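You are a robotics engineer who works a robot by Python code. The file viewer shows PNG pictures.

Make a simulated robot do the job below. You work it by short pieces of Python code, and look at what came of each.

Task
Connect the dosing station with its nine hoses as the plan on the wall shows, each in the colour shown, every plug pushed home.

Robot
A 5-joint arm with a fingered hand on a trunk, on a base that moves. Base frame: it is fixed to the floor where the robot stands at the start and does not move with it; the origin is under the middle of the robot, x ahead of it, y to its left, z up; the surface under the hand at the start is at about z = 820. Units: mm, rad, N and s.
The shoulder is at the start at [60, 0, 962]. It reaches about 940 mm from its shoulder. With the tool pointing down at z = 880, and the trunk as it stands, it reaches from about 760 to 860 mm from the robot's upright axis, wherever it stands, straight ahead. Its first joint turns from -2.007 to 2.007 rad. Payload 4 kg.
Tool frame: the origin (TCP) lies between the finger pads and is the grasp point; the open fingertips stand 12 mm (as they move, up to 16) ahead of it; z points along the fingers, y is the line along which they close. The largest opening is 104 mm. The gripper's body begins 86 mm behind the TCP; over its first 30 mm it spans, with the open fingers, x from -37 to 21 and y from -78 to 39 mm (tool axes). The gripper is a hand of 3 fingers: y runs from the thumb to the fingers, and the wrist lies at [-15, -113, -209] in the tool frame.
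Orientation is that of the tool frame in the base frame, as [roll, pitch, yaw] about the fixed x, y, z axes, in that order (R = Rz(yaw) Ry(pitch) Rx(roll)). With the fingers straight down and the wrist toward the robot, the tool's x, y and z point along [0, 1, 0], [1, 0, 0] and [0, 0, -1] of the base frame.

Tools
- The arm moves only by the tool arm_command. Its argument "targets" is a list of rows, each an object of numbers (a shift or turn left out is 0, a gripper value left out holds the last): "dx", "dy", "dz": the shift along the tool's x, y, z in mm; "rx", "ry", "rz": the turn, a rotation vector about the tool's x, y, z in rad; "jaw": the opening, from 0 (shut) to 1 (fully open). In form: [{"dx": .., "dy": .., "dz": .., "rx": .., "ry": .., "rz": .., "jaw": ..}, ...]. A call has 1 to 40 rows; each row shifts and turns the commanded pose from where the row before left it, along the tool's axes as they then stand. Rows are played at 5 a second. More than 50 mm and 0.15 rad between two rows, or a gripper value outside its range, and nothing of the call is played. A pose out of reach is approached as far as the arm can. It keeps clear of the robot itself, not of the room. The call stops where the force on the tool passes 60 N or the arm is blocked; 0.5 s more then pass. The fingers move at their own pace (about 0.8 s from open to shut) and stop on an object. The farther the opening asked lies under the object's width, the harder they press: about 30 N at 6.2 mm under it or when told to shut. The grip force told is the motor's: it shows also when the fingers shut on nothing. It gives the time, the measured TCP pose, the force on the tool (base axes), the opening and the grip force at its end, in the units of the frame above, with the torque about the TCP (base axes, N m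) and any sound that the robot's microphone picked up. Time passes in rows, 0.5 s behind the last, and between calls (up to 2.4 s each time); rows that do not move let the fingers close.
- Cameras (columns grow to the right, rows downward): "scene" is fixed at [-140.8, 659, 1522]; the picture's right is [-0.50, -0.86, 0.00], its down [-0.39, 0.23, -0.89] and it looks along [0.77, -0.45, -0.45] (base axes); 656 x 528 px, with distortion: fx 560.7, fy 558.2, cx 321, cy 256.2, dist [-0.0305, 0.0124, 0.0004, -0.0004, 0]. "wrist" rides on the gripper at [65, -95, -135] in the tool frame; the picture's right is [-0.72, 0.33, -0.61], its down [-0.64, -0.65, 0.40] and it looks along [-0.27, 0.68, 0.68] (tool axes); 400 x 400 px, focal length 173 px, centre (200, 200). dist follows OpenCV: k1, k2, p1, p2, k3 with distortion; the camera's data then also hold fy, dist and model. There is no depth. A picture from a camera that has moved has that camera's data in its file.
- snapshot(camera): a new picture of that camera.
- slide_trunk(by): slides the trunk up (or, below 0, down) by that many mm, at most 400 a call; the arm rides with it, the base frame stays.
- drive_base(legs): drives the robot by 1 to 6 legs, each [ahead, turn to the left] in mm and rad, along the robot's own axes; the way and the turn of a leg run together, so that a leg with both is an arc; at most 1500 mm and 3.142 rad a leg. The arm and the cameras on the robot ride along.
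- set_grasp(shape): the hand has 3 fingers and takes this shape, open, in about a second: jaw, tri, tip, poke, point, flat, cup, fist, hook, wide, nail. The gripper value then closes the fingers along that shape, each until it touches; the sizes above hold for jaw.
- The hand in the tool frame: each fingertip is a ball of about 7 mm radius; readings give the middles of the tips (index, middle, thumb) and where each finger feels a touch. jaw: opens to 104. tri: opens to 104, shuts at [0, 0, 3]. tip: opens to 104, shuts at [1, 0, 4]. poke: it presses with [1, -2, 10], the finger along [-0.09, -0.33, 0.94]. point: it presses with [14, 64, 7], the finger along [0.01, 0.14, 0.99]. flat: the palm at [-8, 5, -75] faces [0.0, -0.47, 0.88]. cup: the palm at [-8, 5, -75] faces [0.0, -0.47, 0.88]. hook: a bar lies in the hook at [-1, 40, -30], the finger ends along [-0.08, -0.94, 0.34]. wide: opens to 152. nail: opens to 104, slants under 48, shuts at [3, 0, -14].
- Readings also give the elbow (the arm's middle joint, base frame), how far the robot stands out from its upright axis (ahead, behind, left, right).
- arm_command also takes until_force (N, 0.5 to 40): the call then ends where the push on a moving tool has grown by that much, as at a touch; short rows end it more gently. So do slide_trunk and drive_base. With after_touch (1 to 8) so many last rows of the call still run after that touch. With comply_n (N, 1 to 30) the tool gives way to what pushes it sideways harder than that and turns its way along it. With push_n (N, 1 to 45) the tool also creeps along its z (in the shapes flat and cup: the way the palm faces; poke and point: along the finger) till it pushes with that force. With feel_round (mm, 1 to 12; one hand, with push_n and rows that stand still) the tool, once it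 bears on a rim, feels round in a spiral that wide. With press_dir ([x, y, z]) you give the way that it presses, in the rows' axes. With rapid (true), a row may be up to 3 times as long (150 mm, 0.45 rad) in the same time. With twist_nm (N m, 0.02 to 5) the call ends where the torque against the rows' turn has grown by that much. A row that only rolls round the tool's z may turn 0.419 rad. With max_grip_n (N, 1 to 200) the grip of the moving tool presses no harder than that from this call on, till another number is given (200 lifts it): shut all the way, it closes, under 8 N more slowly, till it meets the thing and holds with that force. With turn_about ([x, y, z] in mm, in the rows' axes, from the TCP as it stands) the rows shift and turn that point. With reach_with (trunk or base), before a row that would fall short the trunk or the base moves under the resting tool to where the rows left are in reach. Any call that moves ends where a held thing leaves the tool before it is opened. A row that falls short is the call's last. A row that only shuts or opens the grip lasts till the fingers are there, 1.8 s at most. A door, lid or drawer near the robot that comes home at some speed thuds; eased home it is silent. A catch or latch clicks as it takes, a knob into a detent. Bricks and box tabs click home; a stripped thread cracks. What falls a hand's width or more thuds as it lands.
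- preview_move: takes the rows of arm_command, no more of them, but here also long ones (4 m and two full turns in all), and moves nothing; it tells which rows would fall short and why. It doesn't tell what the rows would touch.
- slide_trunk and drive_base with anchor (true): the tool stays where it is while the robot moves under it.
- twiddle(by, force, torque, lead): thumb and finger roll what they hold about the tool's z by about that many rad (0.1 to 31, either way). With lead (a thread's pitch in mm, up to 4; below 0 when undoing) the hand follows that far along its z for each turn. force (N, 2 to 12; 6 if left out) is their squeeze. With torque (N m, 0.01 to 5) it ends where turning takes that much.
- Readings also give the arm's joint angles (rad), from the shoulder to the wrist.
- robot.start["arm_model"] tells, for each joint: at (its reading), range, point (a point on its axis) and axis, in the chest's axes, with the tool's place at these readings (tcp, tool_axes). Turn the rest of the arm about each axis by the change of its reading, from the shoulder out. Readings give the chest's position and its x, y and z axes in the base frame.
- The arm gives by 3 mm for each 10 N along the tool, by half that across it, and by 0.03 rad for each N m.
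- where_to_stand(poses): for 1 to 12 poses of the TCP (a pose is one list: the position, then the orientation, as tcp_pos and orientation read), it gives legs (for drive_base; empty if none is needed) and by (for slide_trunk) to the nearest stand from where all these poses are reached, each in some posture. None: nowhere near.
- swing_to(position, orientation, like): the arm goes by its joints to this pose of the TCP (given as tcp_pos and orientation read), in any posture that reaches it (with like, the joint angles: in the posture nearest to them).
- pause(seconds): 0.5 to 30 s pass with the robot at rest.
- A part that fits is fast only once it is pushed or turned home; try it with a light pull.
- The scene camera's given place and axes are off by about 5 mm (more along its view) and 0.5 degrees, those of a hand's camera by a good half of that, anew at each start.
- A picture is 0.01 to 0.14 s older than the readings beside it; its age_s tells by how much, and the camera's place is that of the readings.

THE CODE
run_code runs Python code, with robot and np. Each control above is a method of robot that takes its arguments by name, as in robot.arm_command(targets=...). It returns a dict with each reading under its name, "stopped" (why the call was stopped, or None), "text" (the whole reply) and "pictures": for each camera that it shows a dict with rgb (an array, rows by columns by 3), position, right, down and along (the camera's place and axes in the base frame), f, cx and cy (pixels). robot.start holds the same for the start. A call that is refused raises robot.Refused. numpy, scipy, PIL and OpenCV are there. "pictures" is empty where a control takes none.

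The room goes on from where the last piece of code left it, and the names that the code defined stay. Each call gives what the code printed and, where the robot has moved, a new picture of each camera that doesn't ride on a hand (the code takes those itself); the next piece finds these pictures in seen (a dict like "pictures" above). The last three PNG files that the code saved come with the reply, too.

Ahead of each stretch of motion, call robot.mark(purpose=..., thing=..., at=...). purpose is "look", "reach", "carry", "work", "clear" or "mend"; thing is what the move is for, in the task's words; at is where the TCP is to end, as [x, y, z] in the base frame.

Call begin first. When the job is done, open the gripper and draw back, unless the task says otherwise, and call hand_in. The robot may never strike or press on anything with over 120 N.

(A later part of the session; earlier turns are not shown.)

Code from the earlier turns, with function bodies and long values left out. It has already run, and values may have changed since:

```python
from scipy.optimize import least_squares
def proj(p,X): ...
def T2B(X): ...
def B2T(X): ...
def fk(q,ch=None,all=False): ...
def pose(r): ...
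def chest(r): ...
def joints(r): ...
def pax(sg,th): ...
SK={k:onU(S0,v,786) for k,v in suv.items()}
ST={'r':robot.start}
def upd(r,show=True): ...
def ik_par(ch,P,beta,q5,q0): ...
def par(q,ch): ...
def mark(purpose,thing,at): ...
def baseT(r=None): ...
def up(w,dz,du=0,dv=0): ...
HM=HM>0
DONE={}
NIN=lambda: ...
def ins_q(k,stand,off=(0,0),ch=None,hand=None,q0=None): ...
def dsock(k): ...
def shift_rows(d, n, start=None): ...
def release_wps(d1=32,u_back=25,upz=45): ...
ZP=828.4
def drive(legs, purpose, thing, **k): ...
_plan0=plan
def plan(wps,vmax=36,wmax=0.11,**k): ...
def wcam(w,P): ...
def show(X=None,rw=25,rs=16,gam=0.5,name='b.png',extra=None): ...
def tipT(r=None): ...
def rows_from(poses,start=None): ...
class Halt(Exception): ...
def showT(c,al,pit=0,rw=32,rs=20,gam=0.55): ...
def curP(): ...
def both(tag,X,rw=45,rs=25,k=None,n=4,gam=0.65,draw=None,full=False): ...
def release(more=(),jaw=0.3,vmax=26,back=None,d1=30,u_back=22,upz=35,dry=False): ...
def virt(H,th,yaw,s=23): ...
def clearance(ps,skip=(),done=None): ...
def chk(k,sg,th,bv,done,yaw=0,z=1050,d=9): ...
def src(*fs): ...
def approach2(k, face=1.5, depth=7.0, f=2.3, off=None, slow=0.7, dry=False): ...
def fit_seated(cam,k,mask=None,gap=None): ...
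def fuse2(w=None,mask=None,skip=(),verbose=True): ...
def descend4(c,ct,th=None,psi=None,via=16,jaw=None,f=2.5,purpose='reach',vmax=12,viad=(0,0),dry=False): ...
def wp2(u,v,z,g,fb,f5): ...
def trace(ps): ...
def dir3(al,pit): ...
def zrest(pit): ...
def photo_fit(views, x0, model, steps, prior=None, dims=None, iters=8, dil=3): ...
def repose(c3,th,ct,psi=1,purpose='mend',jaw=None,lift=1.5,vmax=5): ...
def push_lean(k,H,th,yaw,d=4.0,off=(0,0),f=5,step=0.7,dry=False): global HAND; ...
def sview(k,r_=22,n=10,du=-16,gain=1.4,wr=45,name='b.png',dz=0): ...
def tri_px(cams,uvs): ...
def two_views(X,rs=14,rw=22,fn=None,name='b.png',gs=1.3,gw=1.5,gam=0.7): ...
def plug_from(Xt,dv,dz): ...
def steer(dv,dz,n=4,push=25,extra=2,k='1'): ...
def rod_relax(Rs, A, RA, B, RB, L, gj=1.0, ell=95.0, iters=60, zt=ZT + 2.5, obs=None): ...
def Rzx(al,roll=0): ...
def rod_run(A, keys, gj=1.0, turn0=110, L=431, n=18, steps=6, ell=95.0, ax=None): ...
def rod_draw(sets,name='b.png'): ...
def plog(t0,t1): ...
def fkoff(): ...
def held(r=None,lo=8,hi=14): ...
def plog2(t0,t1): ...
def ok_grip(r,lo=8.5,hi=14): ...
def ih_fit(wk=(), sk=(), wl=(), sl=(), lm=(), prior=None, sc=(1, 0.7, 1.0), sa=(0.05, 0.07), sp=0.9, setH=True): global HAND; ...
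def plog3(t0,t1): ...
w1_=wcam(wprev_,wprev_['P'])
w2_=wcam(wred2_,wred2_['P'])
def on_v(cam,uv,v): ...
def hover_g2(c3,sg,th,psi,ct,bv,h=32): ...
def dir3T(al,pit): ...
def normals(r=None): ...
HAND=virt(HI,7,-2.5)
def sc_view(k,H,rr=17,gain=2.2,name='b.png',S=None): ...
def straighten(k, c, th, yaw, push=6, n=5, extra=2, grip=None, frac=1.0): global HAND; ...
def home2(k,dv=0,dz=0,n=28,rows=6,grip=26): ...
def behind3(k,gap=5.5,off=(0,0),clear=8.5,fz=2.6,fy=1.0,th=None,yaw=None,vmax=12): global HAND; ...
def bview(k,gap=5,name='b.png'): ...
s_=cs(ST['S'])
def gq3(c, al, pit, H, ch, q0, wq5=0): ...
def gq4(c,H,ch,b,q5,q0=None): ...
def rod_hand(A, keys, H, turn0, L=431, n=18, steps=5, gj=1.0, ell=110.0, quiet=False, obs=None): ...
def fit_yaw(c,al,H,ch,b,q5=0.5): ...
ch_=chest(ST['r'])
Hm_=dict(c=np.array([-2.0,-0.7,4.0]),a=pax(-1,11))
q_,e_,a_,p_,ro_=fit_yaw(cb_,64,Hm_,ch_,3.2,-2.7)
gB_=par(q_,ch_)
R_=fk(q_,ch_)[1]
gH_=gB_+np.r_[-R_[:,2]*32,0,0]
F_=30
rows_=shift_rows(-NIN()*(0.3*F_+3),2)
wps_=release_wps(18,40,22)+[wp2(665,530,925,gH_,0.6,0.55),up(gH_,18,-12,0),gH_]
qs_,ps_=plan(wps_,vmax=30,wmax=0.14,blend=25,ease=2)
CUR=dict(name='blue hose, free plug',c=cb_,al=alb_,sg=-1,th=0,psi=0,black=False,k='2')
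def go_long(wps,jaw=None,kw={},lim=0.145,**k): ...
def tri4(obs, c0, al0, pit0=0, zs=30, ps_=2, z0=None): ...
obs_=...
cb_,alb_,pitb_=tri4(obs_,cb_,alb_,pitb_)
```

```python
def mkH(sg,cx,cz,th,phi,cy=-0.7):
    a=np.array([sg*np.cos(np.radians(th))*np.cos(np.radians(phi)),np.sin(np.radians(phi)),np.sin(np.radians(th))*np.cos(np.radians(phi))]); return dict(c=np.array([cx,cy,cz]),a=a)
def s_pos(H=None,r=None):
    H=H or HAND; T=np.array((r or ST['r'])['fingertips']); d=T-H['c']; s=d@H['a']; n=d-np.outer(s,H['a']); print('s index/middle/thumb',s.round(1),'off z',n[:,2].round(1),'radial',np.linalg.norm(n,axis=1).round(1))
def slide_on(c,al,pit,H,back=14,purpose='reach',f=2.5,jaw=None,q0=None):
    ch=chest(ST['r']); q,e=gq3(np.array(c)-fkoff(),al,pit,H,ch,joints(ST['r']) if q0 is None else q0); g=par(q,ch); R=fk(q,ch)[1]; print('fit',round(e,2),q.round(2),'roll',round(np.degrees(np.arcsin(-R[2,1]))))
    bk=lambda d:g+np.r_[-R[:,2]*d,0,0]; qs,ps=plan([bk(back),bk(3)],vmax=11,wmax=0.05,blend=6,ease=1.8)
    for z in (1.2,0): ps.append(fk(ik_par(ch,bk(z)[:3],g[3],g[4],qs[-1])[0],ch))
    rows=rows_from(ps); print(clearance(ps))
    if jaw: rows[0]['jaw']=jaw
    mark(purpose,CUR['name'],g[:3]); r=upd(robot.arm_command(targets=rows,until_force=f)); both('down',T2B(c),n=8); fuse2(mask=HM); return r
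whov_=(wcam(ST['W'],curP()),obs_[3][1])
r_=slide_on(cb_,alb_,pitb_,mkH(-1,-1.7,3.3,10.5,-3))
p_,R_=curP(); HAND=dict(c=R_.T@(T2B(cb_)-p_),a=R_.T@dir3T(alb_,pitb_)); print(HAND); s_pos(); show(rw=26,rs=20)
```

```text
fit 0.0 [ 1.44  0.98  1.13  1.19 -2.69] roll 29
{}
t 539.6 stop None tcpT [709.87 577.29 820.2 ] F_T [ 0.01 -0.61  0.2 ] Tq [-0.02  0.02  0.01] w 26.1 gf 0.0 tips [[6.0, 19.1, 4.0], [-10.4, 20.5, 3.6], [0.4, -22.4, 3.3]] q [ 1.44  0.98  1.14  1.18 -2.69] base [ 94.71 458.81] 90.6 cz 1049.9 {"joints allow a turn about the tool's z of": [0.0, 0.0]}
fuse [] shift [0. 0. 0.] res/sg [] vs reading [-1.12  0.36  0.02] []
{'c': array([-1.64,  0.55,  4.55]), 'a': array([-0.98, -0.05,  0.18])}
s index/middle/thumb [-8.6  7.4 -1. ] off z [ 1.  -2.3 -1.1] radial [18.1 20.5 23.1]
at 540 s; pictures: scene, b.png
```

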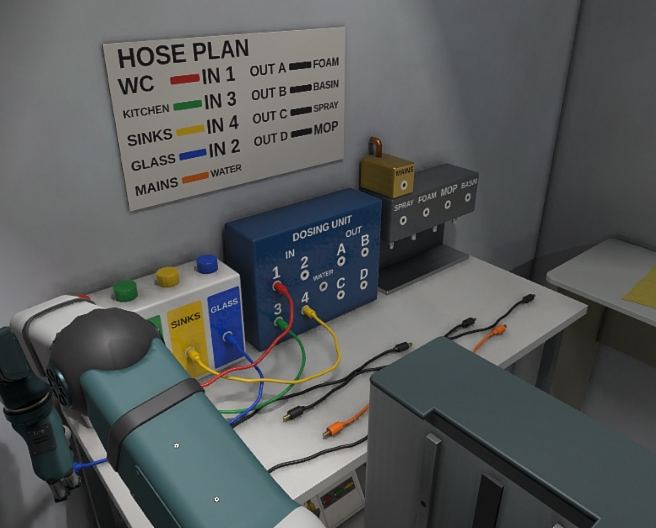

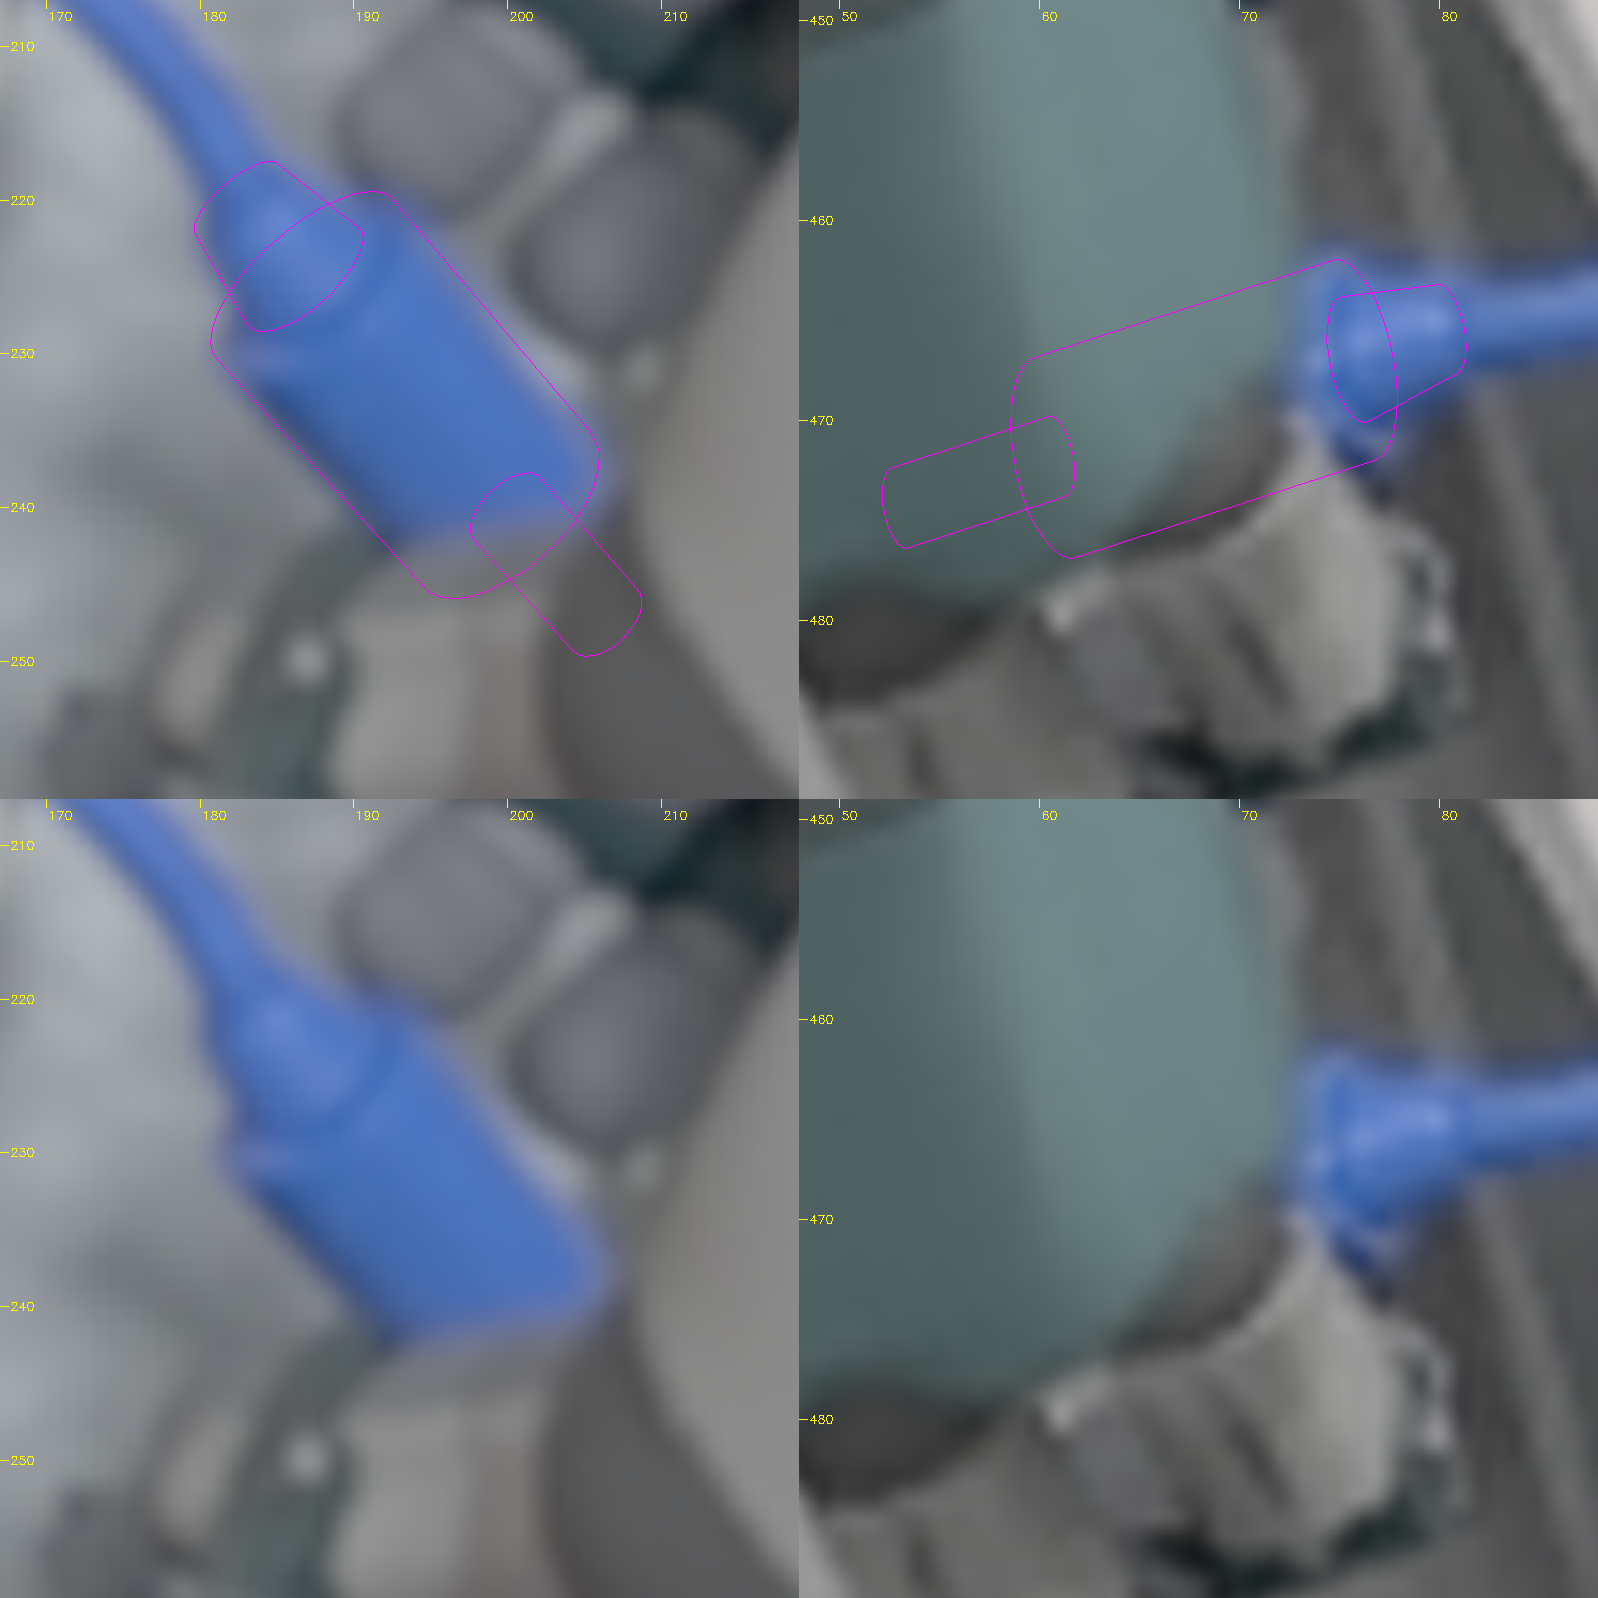

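```python
def close2(dtool,H,grip=12,n=3):
    global HAND
    rows=([dict(dx=float(dtool[0]),dy=float(dtool[1]),dz=float(dtool[2]))] if np.any(dtool) else [])+[dict(jaw=0.0)]+[{}]*n
    r=upd(robot.arm_command(targets=rows,max_grip_n=grip)); HAND=dict(c=H['c']-np.array(dtool),a=H['a']); normals(); return r
H_=dict(c=np.array([-2.6,0.7,4.3]),a=HAND['a'])
r_=close2([-1.1,1.3,0.9],H_)
both('closed',T2B(cb_),n=6); fuse2(mask=HM); s_pos(); show(rw=26,rs=20)
```

```text
t 541.2 stop None tcpT [710.13 578.27 818.6 ] F_T [ 0.49 -0.08  0.2 ] Tq [0.03 0.02 0.02] w 13.6 gf 12.2 tips [[5.4, 13.0, 4.6], [-11.6, 12.6, 4.0], [0.0, -13.8, 2.4]] q [ 1.44  0.98  1.13  1.18 -2.69] base [ 94.71 458.81] 90.6 cz 1049.9 {'mean force': [-0.1, -0.15, -0.15], 'touch': [[5.3, 8.0, 3.2], [-10.5, 7.7, 3.5], [-0.1, -9.5, 3.0]], "joints allow a turn about the tool's z of": [0.0, 0.0]}
normals [[-0.1, -5.0, -1.4], [1.1, -4.9, -0.5], [-0.1, 4.3, 0.6]]
fuse [] shift [0. 0. 0.] res/sg [] vs reading [-0.84  0.06  0.15] []
s index/middle/thumb [-7.3  9.3 -1. ] off z [ 2.5 -1.1 -0.8] radial [13.5 13.8 13.3]
at 541 s; pictures: scene, b.png
```

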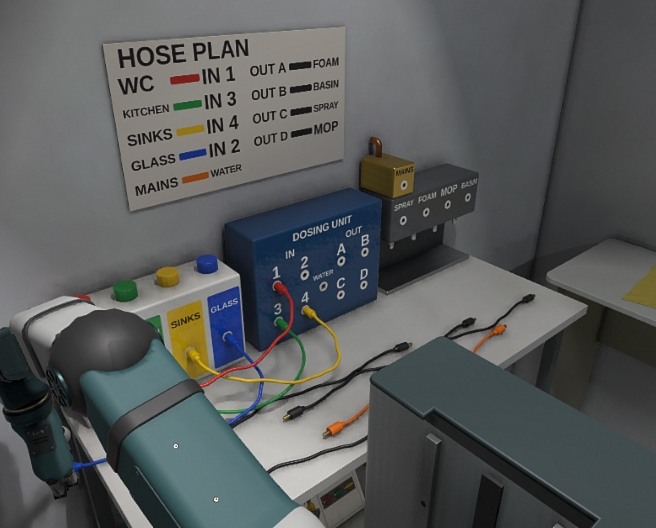

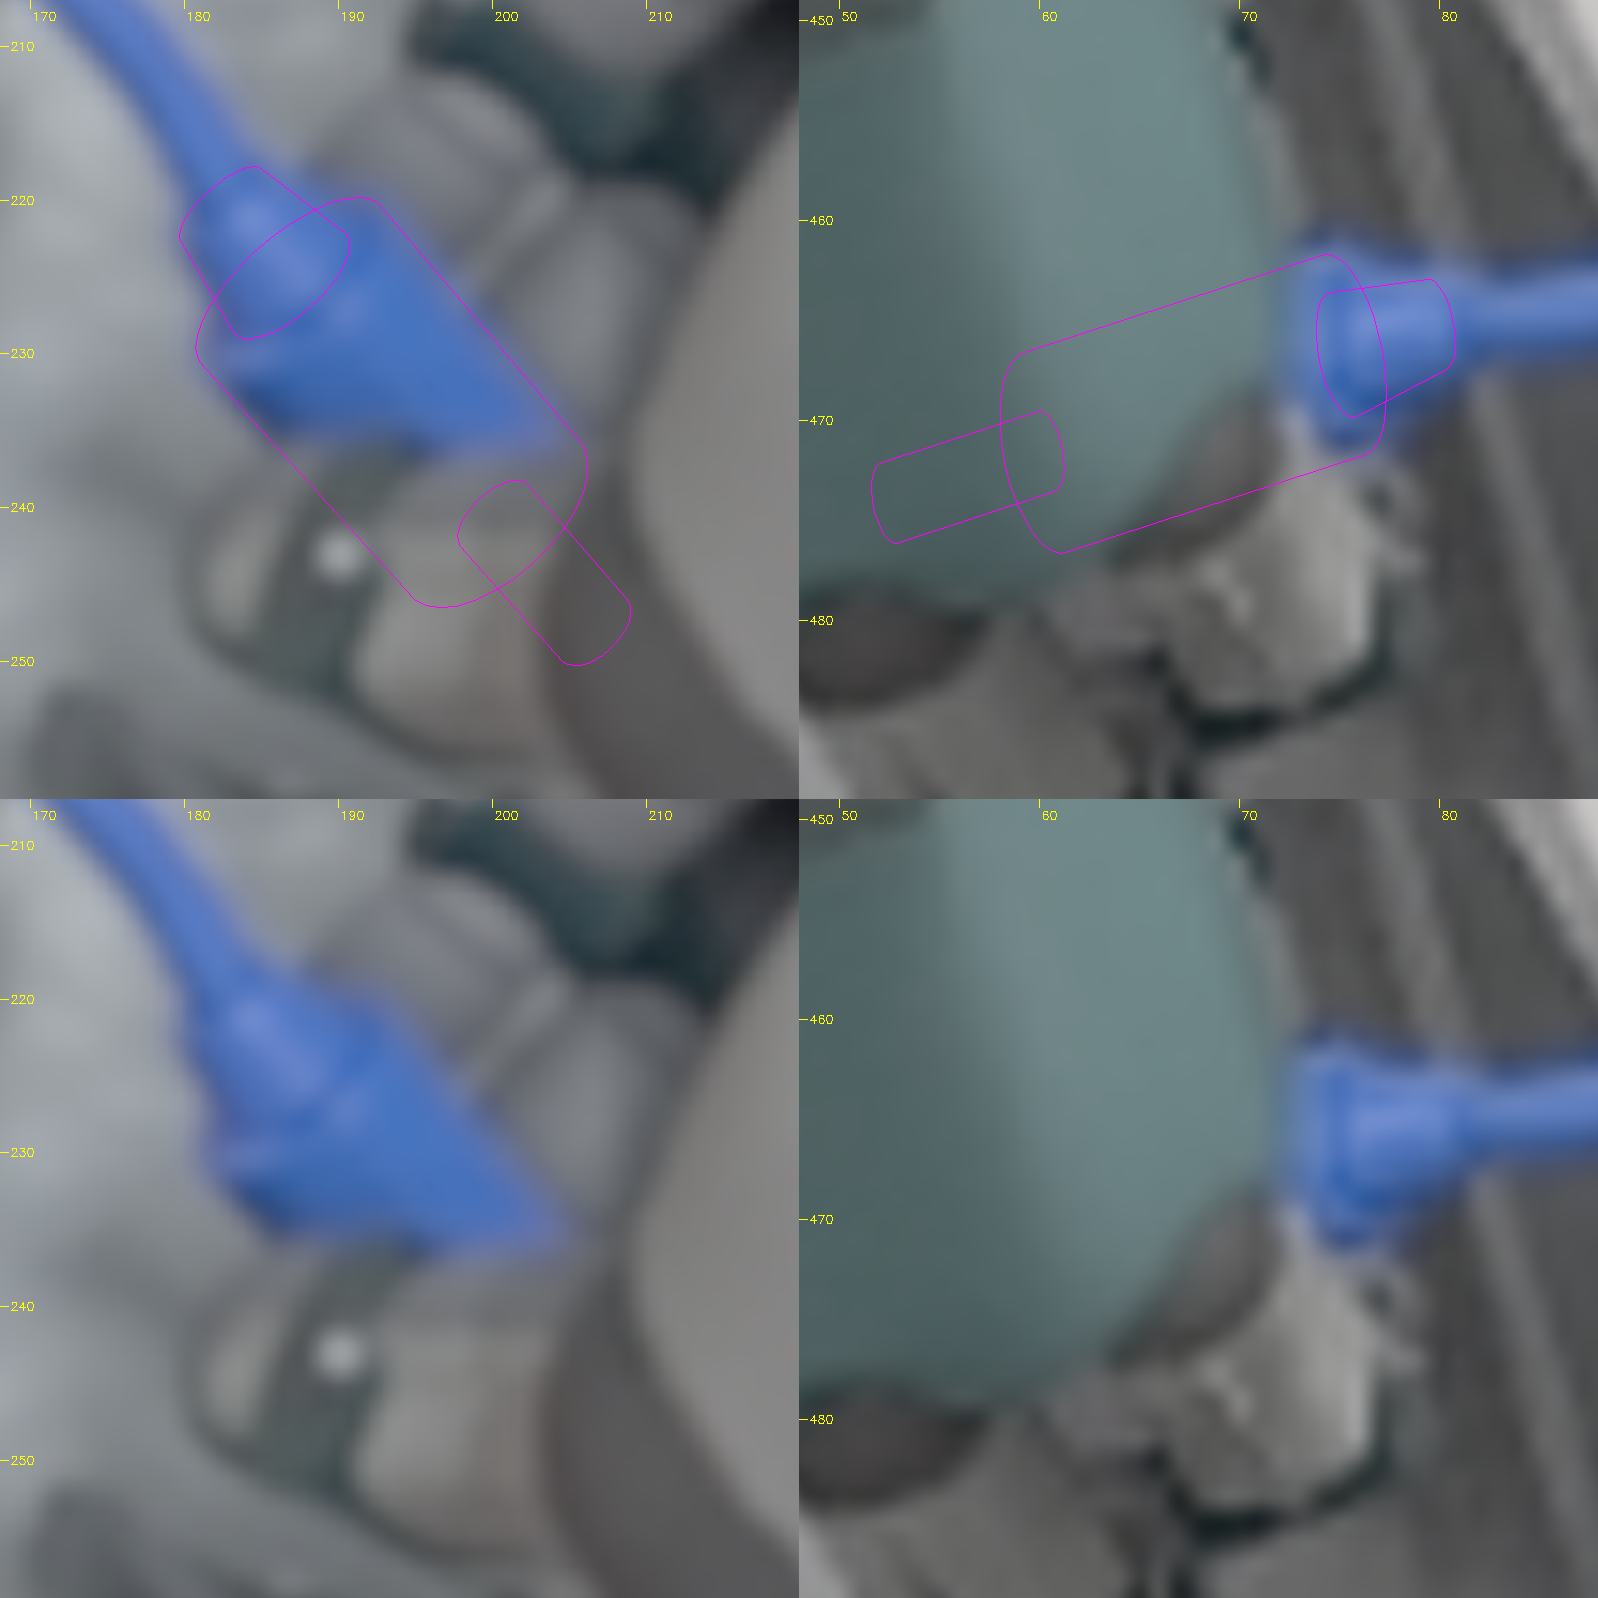

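```python
HI=dict(HAND); g0_=par(joints(ST['r']),chest(ST['r'])); print(g0_[3:])
for b_,q5_ in ((2.7,-2.3),(2.6,-2.0)):
    print(b_,q5_); o_=rod_hand(SK['GLASS'],[(711,578,822,3.3,-2.69,459),(660,545,880,3.1,-2.6,459),(570,440,945,b_,q5_,459),(570,330,945,b_,q5_,349),(570,220,945,b_,q5_,239),(570,110,945,b_,q5_,129),(660,60,968,2.8,-1.7,129),(745,52,966,2.9,-1.75,129)],HI,-116)
for bv_ in (0,60,129,200): print(bv_,end=' '); chk('2',-1,13,bv_,DONE,yaw=-3)
rod_draw([o_])
```

```text
[ 3.3  -2.69]
2.7 -2.3
[711.0, 578.0, 822.0, 3.3, -2.69, 459.0] e 0.0 yaw/pitch/roll 65 -12 29 | twist 3 rear out 6 rear to fingers 8 pull 129
[660.0, 545.0, 880.0, 3.1, -2.6, 459.0] e 0.0 yaw/pitch/roll 56 -5 39 | twist 3 rear out 10 rear to fingers 10 pull 171
[570.0, 440.0, 945.0, 2.7, -2.3, 459.0] e 0.0 yaw/pitch/roll 29 15 50 | twist 0 rear out 14 rear to fingers 9 pull 170
[570.0, 330.0, 945.0, 2.7, -2.3, 349.0] e 0.0 yaw/pitch/roll 29 15 50 | twist -1 rear out 7 rear to fingers 11 pull 163
[570.0, 220.0, 945.0, 2.7, -2.3, 239.0] e 0.0 yaw/pitch/roll 29 15 50 | twist -4 rear out 7 rear to fingers 9 pull 149
[570.0, 110.0, 945.0, 2.7, -2.3, 129.0] e 0.0 yaw/pitch/roll 29 15 50 | twist -5 rear out 12 rear to fingers 10 pull 112
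[660.0, 60.0, 968.0, 2.8, -1.7, 129.0] e 0.0 yaw/pitch/roll -10 13 37 | twist -10 rear out 8 rear to fingers 5 pull 107
[745.0, 52.0, 966.0, 2.9, -1.75, 129.0] e 0.0 yaw/pitch/roll -7 7 38 | twist -12 rear out 9 rear to fingers 3 pull 128
2.6 -2.0
[711.0, 578.0, 822.0, 3.3, -2.69, 459.0] e 0.0 yaw/pitch/roll 65 -12 29 | twist 3 rear out 6 rear to fingers 8 pull 129
[660.0, 545.0, 880.0, 3.1, -2.6, 459.0] e 0.0 yaw/pitch/roll 56 -5 39 | twist 3 rear out 10 rear to fingers 10 pull 171
[570.0, 440.0, 945.0, 2.6, -2.0, 459.0] e 0.0 yaw/pitch/roll 12 23 43 | twist -1 rear out 17 rear to fingers 5 pull 162
[570.0, 330.0, 945.0, 2.6, -2.0, 349.0] e 0.0 yaw/pitch/roll 12 23 43 | twist -2 rear out 8 rear to fingers 7 pull 141
[570.0, 220.0, 945.0, 2.6, -2.0, 239.0] e 0.0 yaw/pitch/roll 12 23 43 | twist -4 rear out 6 rear to fingers 6 pull 136
[570.0, 110.0, 945.0, 2.6, -2.0, 129.0] e 0.0 yaw/pitch/roll 12 23 43 | twist -6 rear out 9 rear to fingers 5 pull 103
[660.0, 60.0, 968.0, 2.8, -1.7, 129.0] e 0.0 yaw/pitch/roll -10 13 37 | twist -10 rear out 8 rear to fingers 5 pull 107
[745.0, 52.0, 966.0, 2.9, -1.75, 129.0] e 0.0 yaw/pitch/roll -7 7 38 | twist -12 rear out 9 rear to fingers 3 pull 128
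0 2 -1 [ 1.52  0.8   1.03  1.16 -1.69] roll 38 {'dos': (2.3, 1), 'plug 1': (-0.8, 5)}
60 2 -1 [ 1.61  0.8   1.04  1.16 -1.79] roll 38 {'dos': (2.3, 1), 'plug 1': (-1.1, 5)}
129 2 -1 [ 1.71  0.83  0.99  1.17 -1.89] roll 39 {'dos': (2.3, 1), 'plug 1': (-1.4, 5)}
200 2 -1 [ 1.82  0.88  0.89  1.21 -2.  ] roll 40 {'dos': (2.3, 1), 'plug 1': (-1.7, 5)}
at 541 s; pictures: b.png
```

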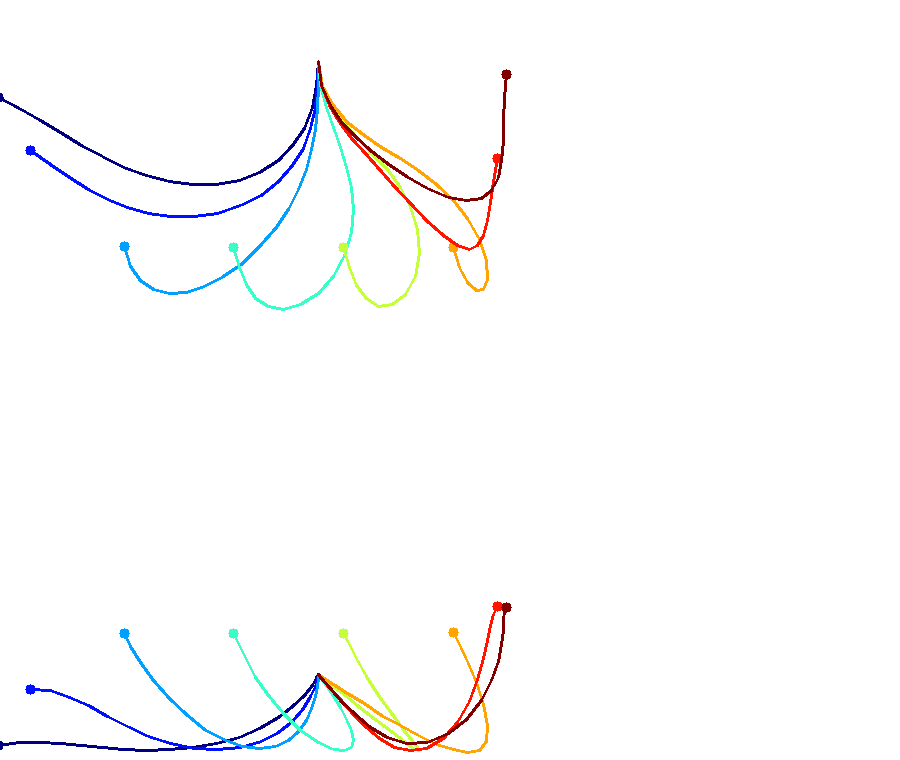

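```python
ch_=chest(ST['r']); g0_=par(joints(ST['r']),ch_)
wp_=[up(g0_,30,-8,-6),np.r_[T2B([640,535,895]),3.05,-2.58],np.r_[T2B([565,450,985]),2.7,-2.33]]
mark('carry','blue hose, free plug to IN2',T2B(SK['2'])-NIN()*40)
r_=go_long(wp_,vmax=24,wmax=0.1,blend=35,ease=3); normals()
if held(lo=9,hi=16):
    r_=drive([[70-baseT()[1],0]],'carry','blue hose, free plug to IN2'); normals()
p_,R_=pose(ST['r']); both('carry',p_+R_@HAND['c'],n=6); fuse2(); show(rw=26,rs=20)
```

```text
14 {}
t 544.3 stop None tcpT [566.36 449.65 985.6 ] F_T [ 0.98  0.46 -0.3 ] Tq [-0.   -0.01  0.04] w 12.0 gf 12.1 tips [[5.4, 13.0, 4.6], [-10.2, 12.6, 4.4], [0.1, -14.7, 2.9]] q [ 1.65  0.07  2.17  0.46 -2.32] base [ 94.71 458.81] 90.6 cz 1049.9 {'touch': [[6.9, 8.3, 4.5], [-10.4, 6.9, 4.4], [-0.1, -8.9, 2.8]], "joints allow a turn about the tool's z of": [0.0, 0.0]}
  err [ 1.36 -0.35  0.6 ]
normals [[1.5, -4.7, -0.1], [-0.2, -5.7, 0.0], [-0.2, 5.8, -0.1]]
t 546.8 stop None tcpT [569.64  55.81 985.5 ] F_T [0.43 0.14 0.  ] Tq [0.02 0.02 0.  ] w 11.9 gf 12.4 tips [[5.4, 13.0, 4.6], [-10.2, 12.6, 4.4], [0.8, -14.6, 3.3]] q [ 1.65  0.07  2.17  0.46 -2.33] base [96.87 65.55] 90.5 cz 1050.3 {'touch': [[7.0, 7.3, 4.0], [-9.9, 6.7, 4.2], [-0.2, -9.1, 2.9]]}
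planned [  98.96   70.01   90.32 1049.9 ] got [ 101.32   65.57   90.46 1050.3 ]
normals [[1.6, -5.7, -0.6], [0.3, -5.9, -0.2], [-1.0, 5.5, -0.4]]
fuse ['2', 'WATER', 'A', 'B', 'C', 'D', '4', '1'] shift [-0.38 -0.6  -0.69] res/sg [ 0.1  0.3  0.1  0.  -0.5  0.1 -0.3 -0.2  0.1 -0.2  0.3 -0.2 -0.1 -0.2 -0.7 -0.3] vs reading [-0.65 -0.7  -0.18] [('4', [0.7, 1.4], 6.9), ('1', [1.0, 1.3], 7.0)]
at 548 s; pictures: scene, b.png
```

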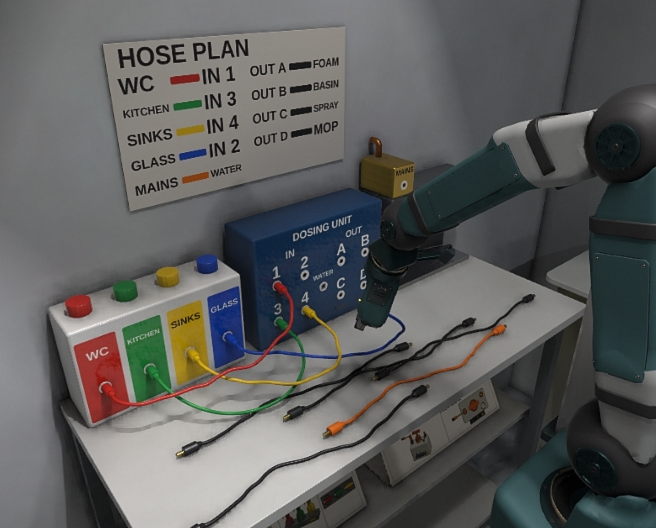

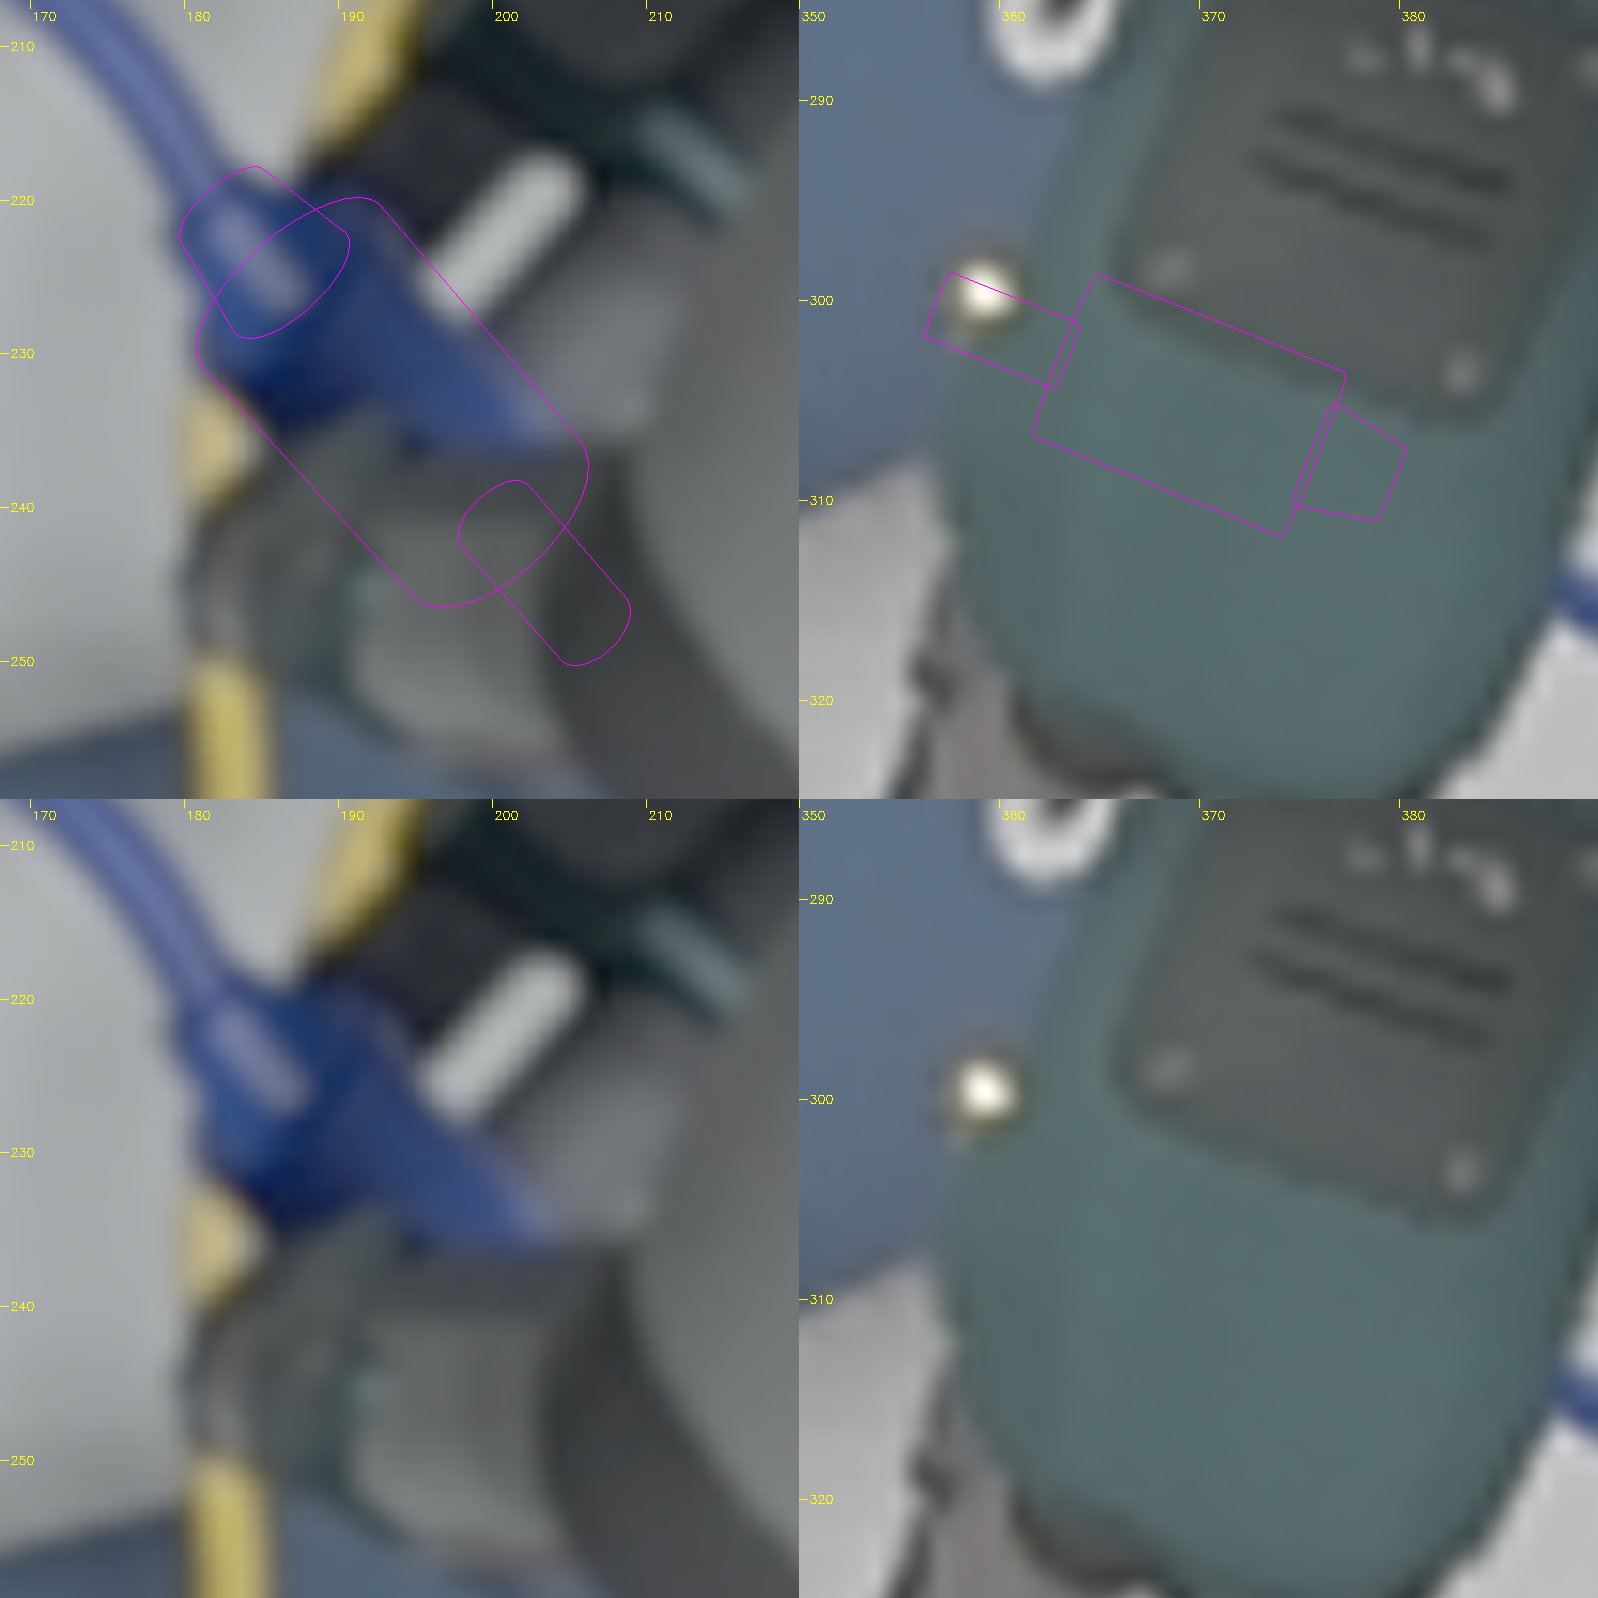

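```python
HI=ih_fit([(-11,(185.9,224.9),0.5),(-18.5,(181.7,220.3),0.7)],[(21.3,(359.2,300.2),0.5)],wl=[((196.3,238.0),0.6)],prior=dict(c=np.array([-0.8,-0.7,3.6]),a=HI['a']),sc=(0.7,0.5,0.8),sa=(0.035,0.05),sp=0.5)
def to_pre(k,H,th,yaw,stand,via=(),vmax=22,look=True,rw=26,rs=20,dry=False,blend=40,ease=3,dq=0):
    global HAND
    ch=chest(ST['r']); Hv=virt(H,th,yaw); o=fkoff(); q=ins_q(k,stand+o[0],off=(-o[1],-o[2]),hand=Hv,q0=None); g=par(q,ch); g[4]+=dq; wp=[v(g) if callable(v) else v for v in via]+[g]
    print(q.round(2),'in',clearance([fk(ins_q(k,-9,hand=Hv),ch)]))
    if dry: qs,ps=plan(wp,vmax=vmax,blend=blend,ease=ease); print(len(qs),clearance(ps)); trace(ps[::2]); return
    mark('carry',CUR['name']+' to '+k,g[:3]); r=go_long(wp,vmax=vmax,wmax=0.11,blend=blend,ease=ease); normals(); HAND=dict(H)
    both('pre '+k,T2B(SK[k]),n=8); fuse2(); p,R=curP(); print('true tip-socket',B2T(p+R@(H['c']+23*H['a']))-SK[k]); show(p+R@(H['c']+6*H['a']),rw=rw,rs=rs,gam=0.55,extra=dsock(k)); return r
r_=to_pre('2',HI,13,-3,16,via=[lambda g:wp2(650,48,975,g,0.6,0.7)])
```

```text
c [-0.16 -0.83  4.02] yaw -4.7 theta 10.2 tip [-22.72  -2.72   8.07] +- [0.66 1.11] pose shift [ 0.15 -0.    0.18] res [ 0.9 -0.3  0.5 -0.9 -0.1  0.3 -0.   0.4  0.5  1.   0.1 -0.1  0.3  0.8  0.6]
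[ 1.63  0.72  1.18  1.09 -1.8 ] in {'dos': (-1.1, 1), 'plug 1': (-1.7, 5)}
10 {'dos': (22.5, 1), 'plug 1': (3.1, 5)}
t 550.5 stop None tcpT [726.52  58.64 968.5 ] F_T [-0.08 -0.49  0.6 ] Tq [ 0.03 -0.05 -0.02] w 11.9 gf 11.8 tips [[5.4, 13.0, 4.6], [-10.2, 12.6, 4.4], [0.8, -14.6, 3.3]] q [ 1.63  0.72  1.17  1.1  -1.79] base [96.9  65.75] 90.5 cz 1050.3 {'touch': [[7.5, 8.4, 3.8], [-9.5, 6.8, 4.2], [-0.1, -9.2, 3.0]], "joints allow a turn about the tool's z of": [0.0, 0.0]}
  err [0.17 2.81 0.57]
normals [[2.1, -4.6, -0.8], [0.7, -5.8, -0.2], [-0.9, 5.4, -0.3]]
fuse ['WATER', 'A', 'B', 'C', 'D', 'KITCHEN', 'SINKS', 'WC'] shift [-1.05  0.03 -0.28] res/sg [-0.2 -0.5 -0.8  0.1  0.1 -0.4  0.2 -0.   0.1  0.5  0.2 -0.6  1.1  0.9 -0.3 -0.2] vs reading [-1.16 -0.31  0.04] [('KITCHEN', [-3.6, 2.0], 12.8), ('SINKS', [-0.4, -0.3], 11.6), ('WC', [-3.8, 1.9], 9.1)]
true tip-socket [-18.53   2.89   1.81]
at 550 s; pictures: scene, b.png
```

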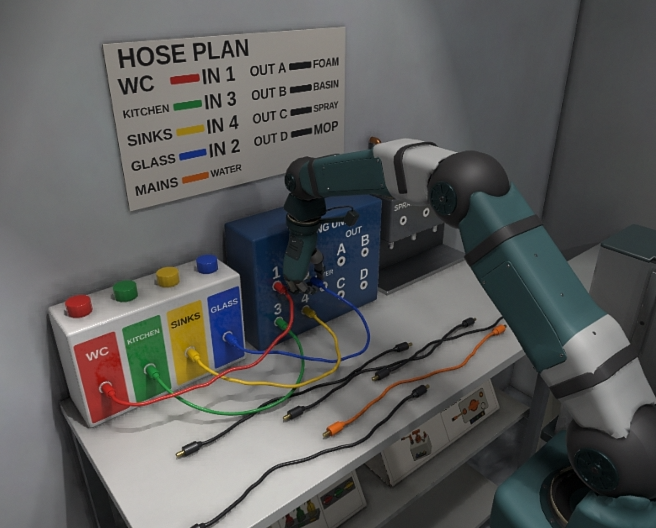

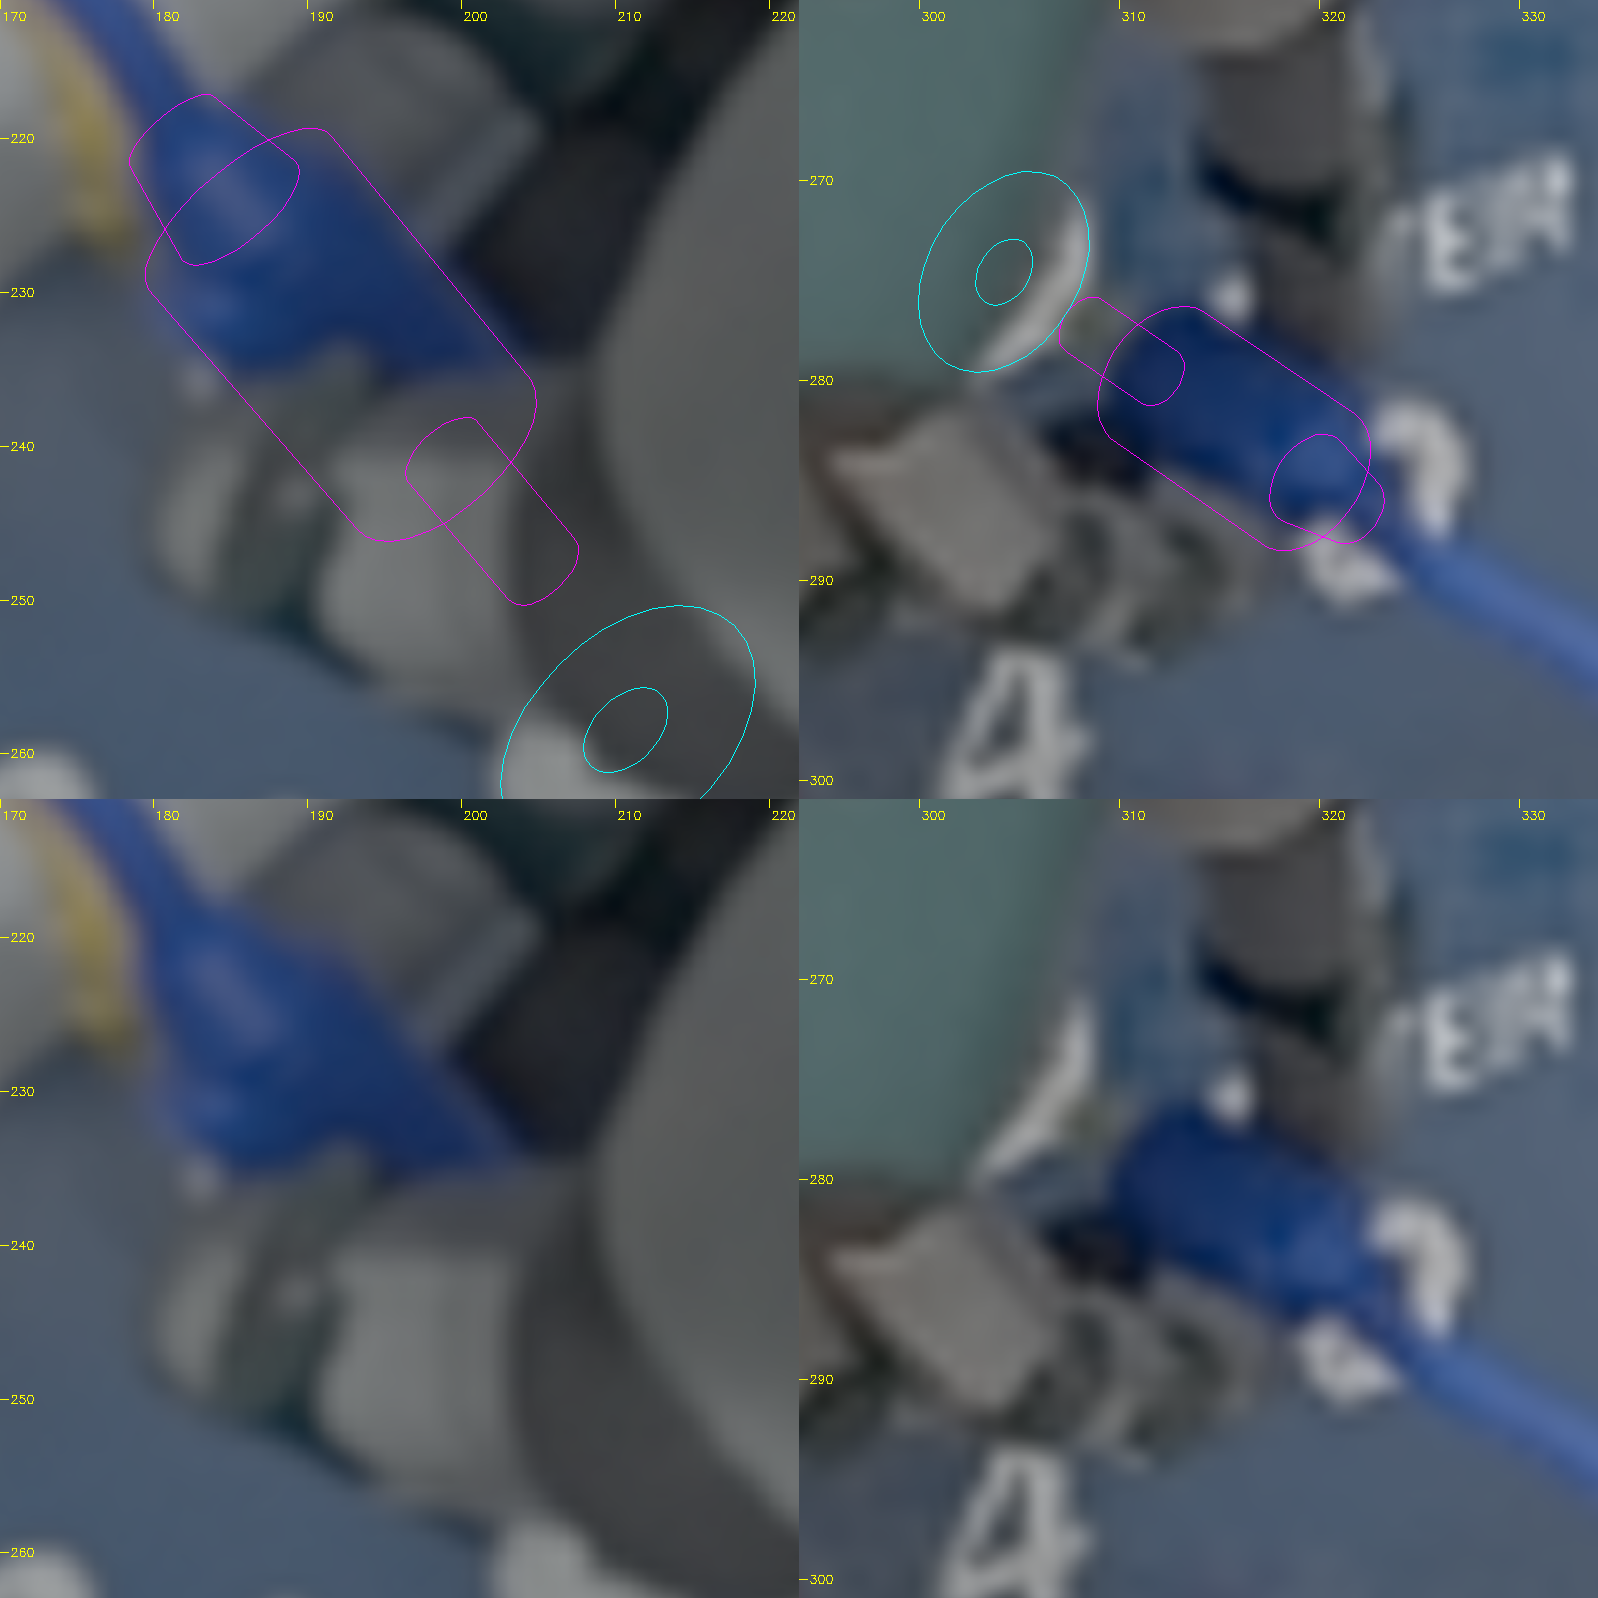

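```python
HI=ih_fit([(-11,(185.8,225.5),0.5)],[(21.5,(308.4,277.3),0.35),(-15,(320.7,284.8),0.5)],wl=[((196.5,237.9),0.6)],prior=HI,sc=(0.7,0.5,0.7),sa=(0.03,0.04),sp=0.4)
HAND=virt(HI,13,-4)
t_=approach2('2',face=3,depth=8.5,off=(0,0),f=2.6,slow=0.7); normals()
both('at 2',T2B(SK['2']),n=10); fuse2(); print(tipT()[0]-SK['2']); sc_view('2',HI,rr=14)
```

```text
c [-0.31 -1.08  3.8 ] yaw -4.0 theta 8.5 tip [-23.01  -2.68   7.19] +- [0.56 0.82] pose shift [0.21 0.05 0.25] res [-0.2 -0.5 -0.3  0.4 -0.8  0.5  0.1  0.6  0.4  0.5  1.1  0.6 -0.5  1.   0.5]
side corr [-3.54 -2.76] turn [-1.34  0.77]
15 rows, slow from 6 {'dos': (-1.6, 1), 'plug 1': (-0.0, 5)}
t 552.4 stop stopped in row 7: the force on the tool changed by as much as was asked; the commanded pose now lies on the row's line, as far along as the tool got tcpT [743.39  51.88 966.6 ] F_T [-2.62  0.1  -0.1 ] Tq [ 0.01  0.01 -0.01] w 11.9 gf 12.1 tips [[6.6, 12.9, 5.2], [-10.2, 12.6, 4.4], [0.8, -14.6, 3.3]] q [ 1.63  0.79  1.05  1.15 -1.81] base [96.9  65.75] 90.5 cz 1050.3 {'touch': [[6.8, 7.8, 3.2], [-10.0, 6.6, 4.5], [1.3, -9.5, 2.1]], "joints allow a turn about the tool's z of": [0.0, 0.0], 'stopped in row 7': "the force on the tool changed by as much as was asked; the commanded pose now lies on the row's line, as far along as the tool got"}
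tip-socket [ 2.62 -2.46  0.31]
normals [[0.2, -5.1, -2.0], [0.2, -6.0, 0.1], [0.5, 5.1, -1.2]]
fuse ['WATER', 'A', 'B', 'C', 'D', 'GLASS', 'KITCHEN', 'SINKS', 'WC'] shift [-1.03  0.4  -0.61] res/sg [-0.5  0.1 -0.7 -0.3 -0.2 -0.1  0.3 -0.2  0.5 -0.   1.2 -1.   0.3  1.3  0.8  0.8 -0.8 -0.6] vs reading [-0.6   1.   -0.52] [('GLASS', [-2.9, 1.9], 13.3), ('KITCHEN', [0.8, -0.7], 13.1), ('SINKS', [-0.4, -0.2], 11.9), ('WC', [-4.6, 2.6], 8.7)]
[ 2.02 -1.54 -0.17]
at 552 s; pictures: scene, b.png
```

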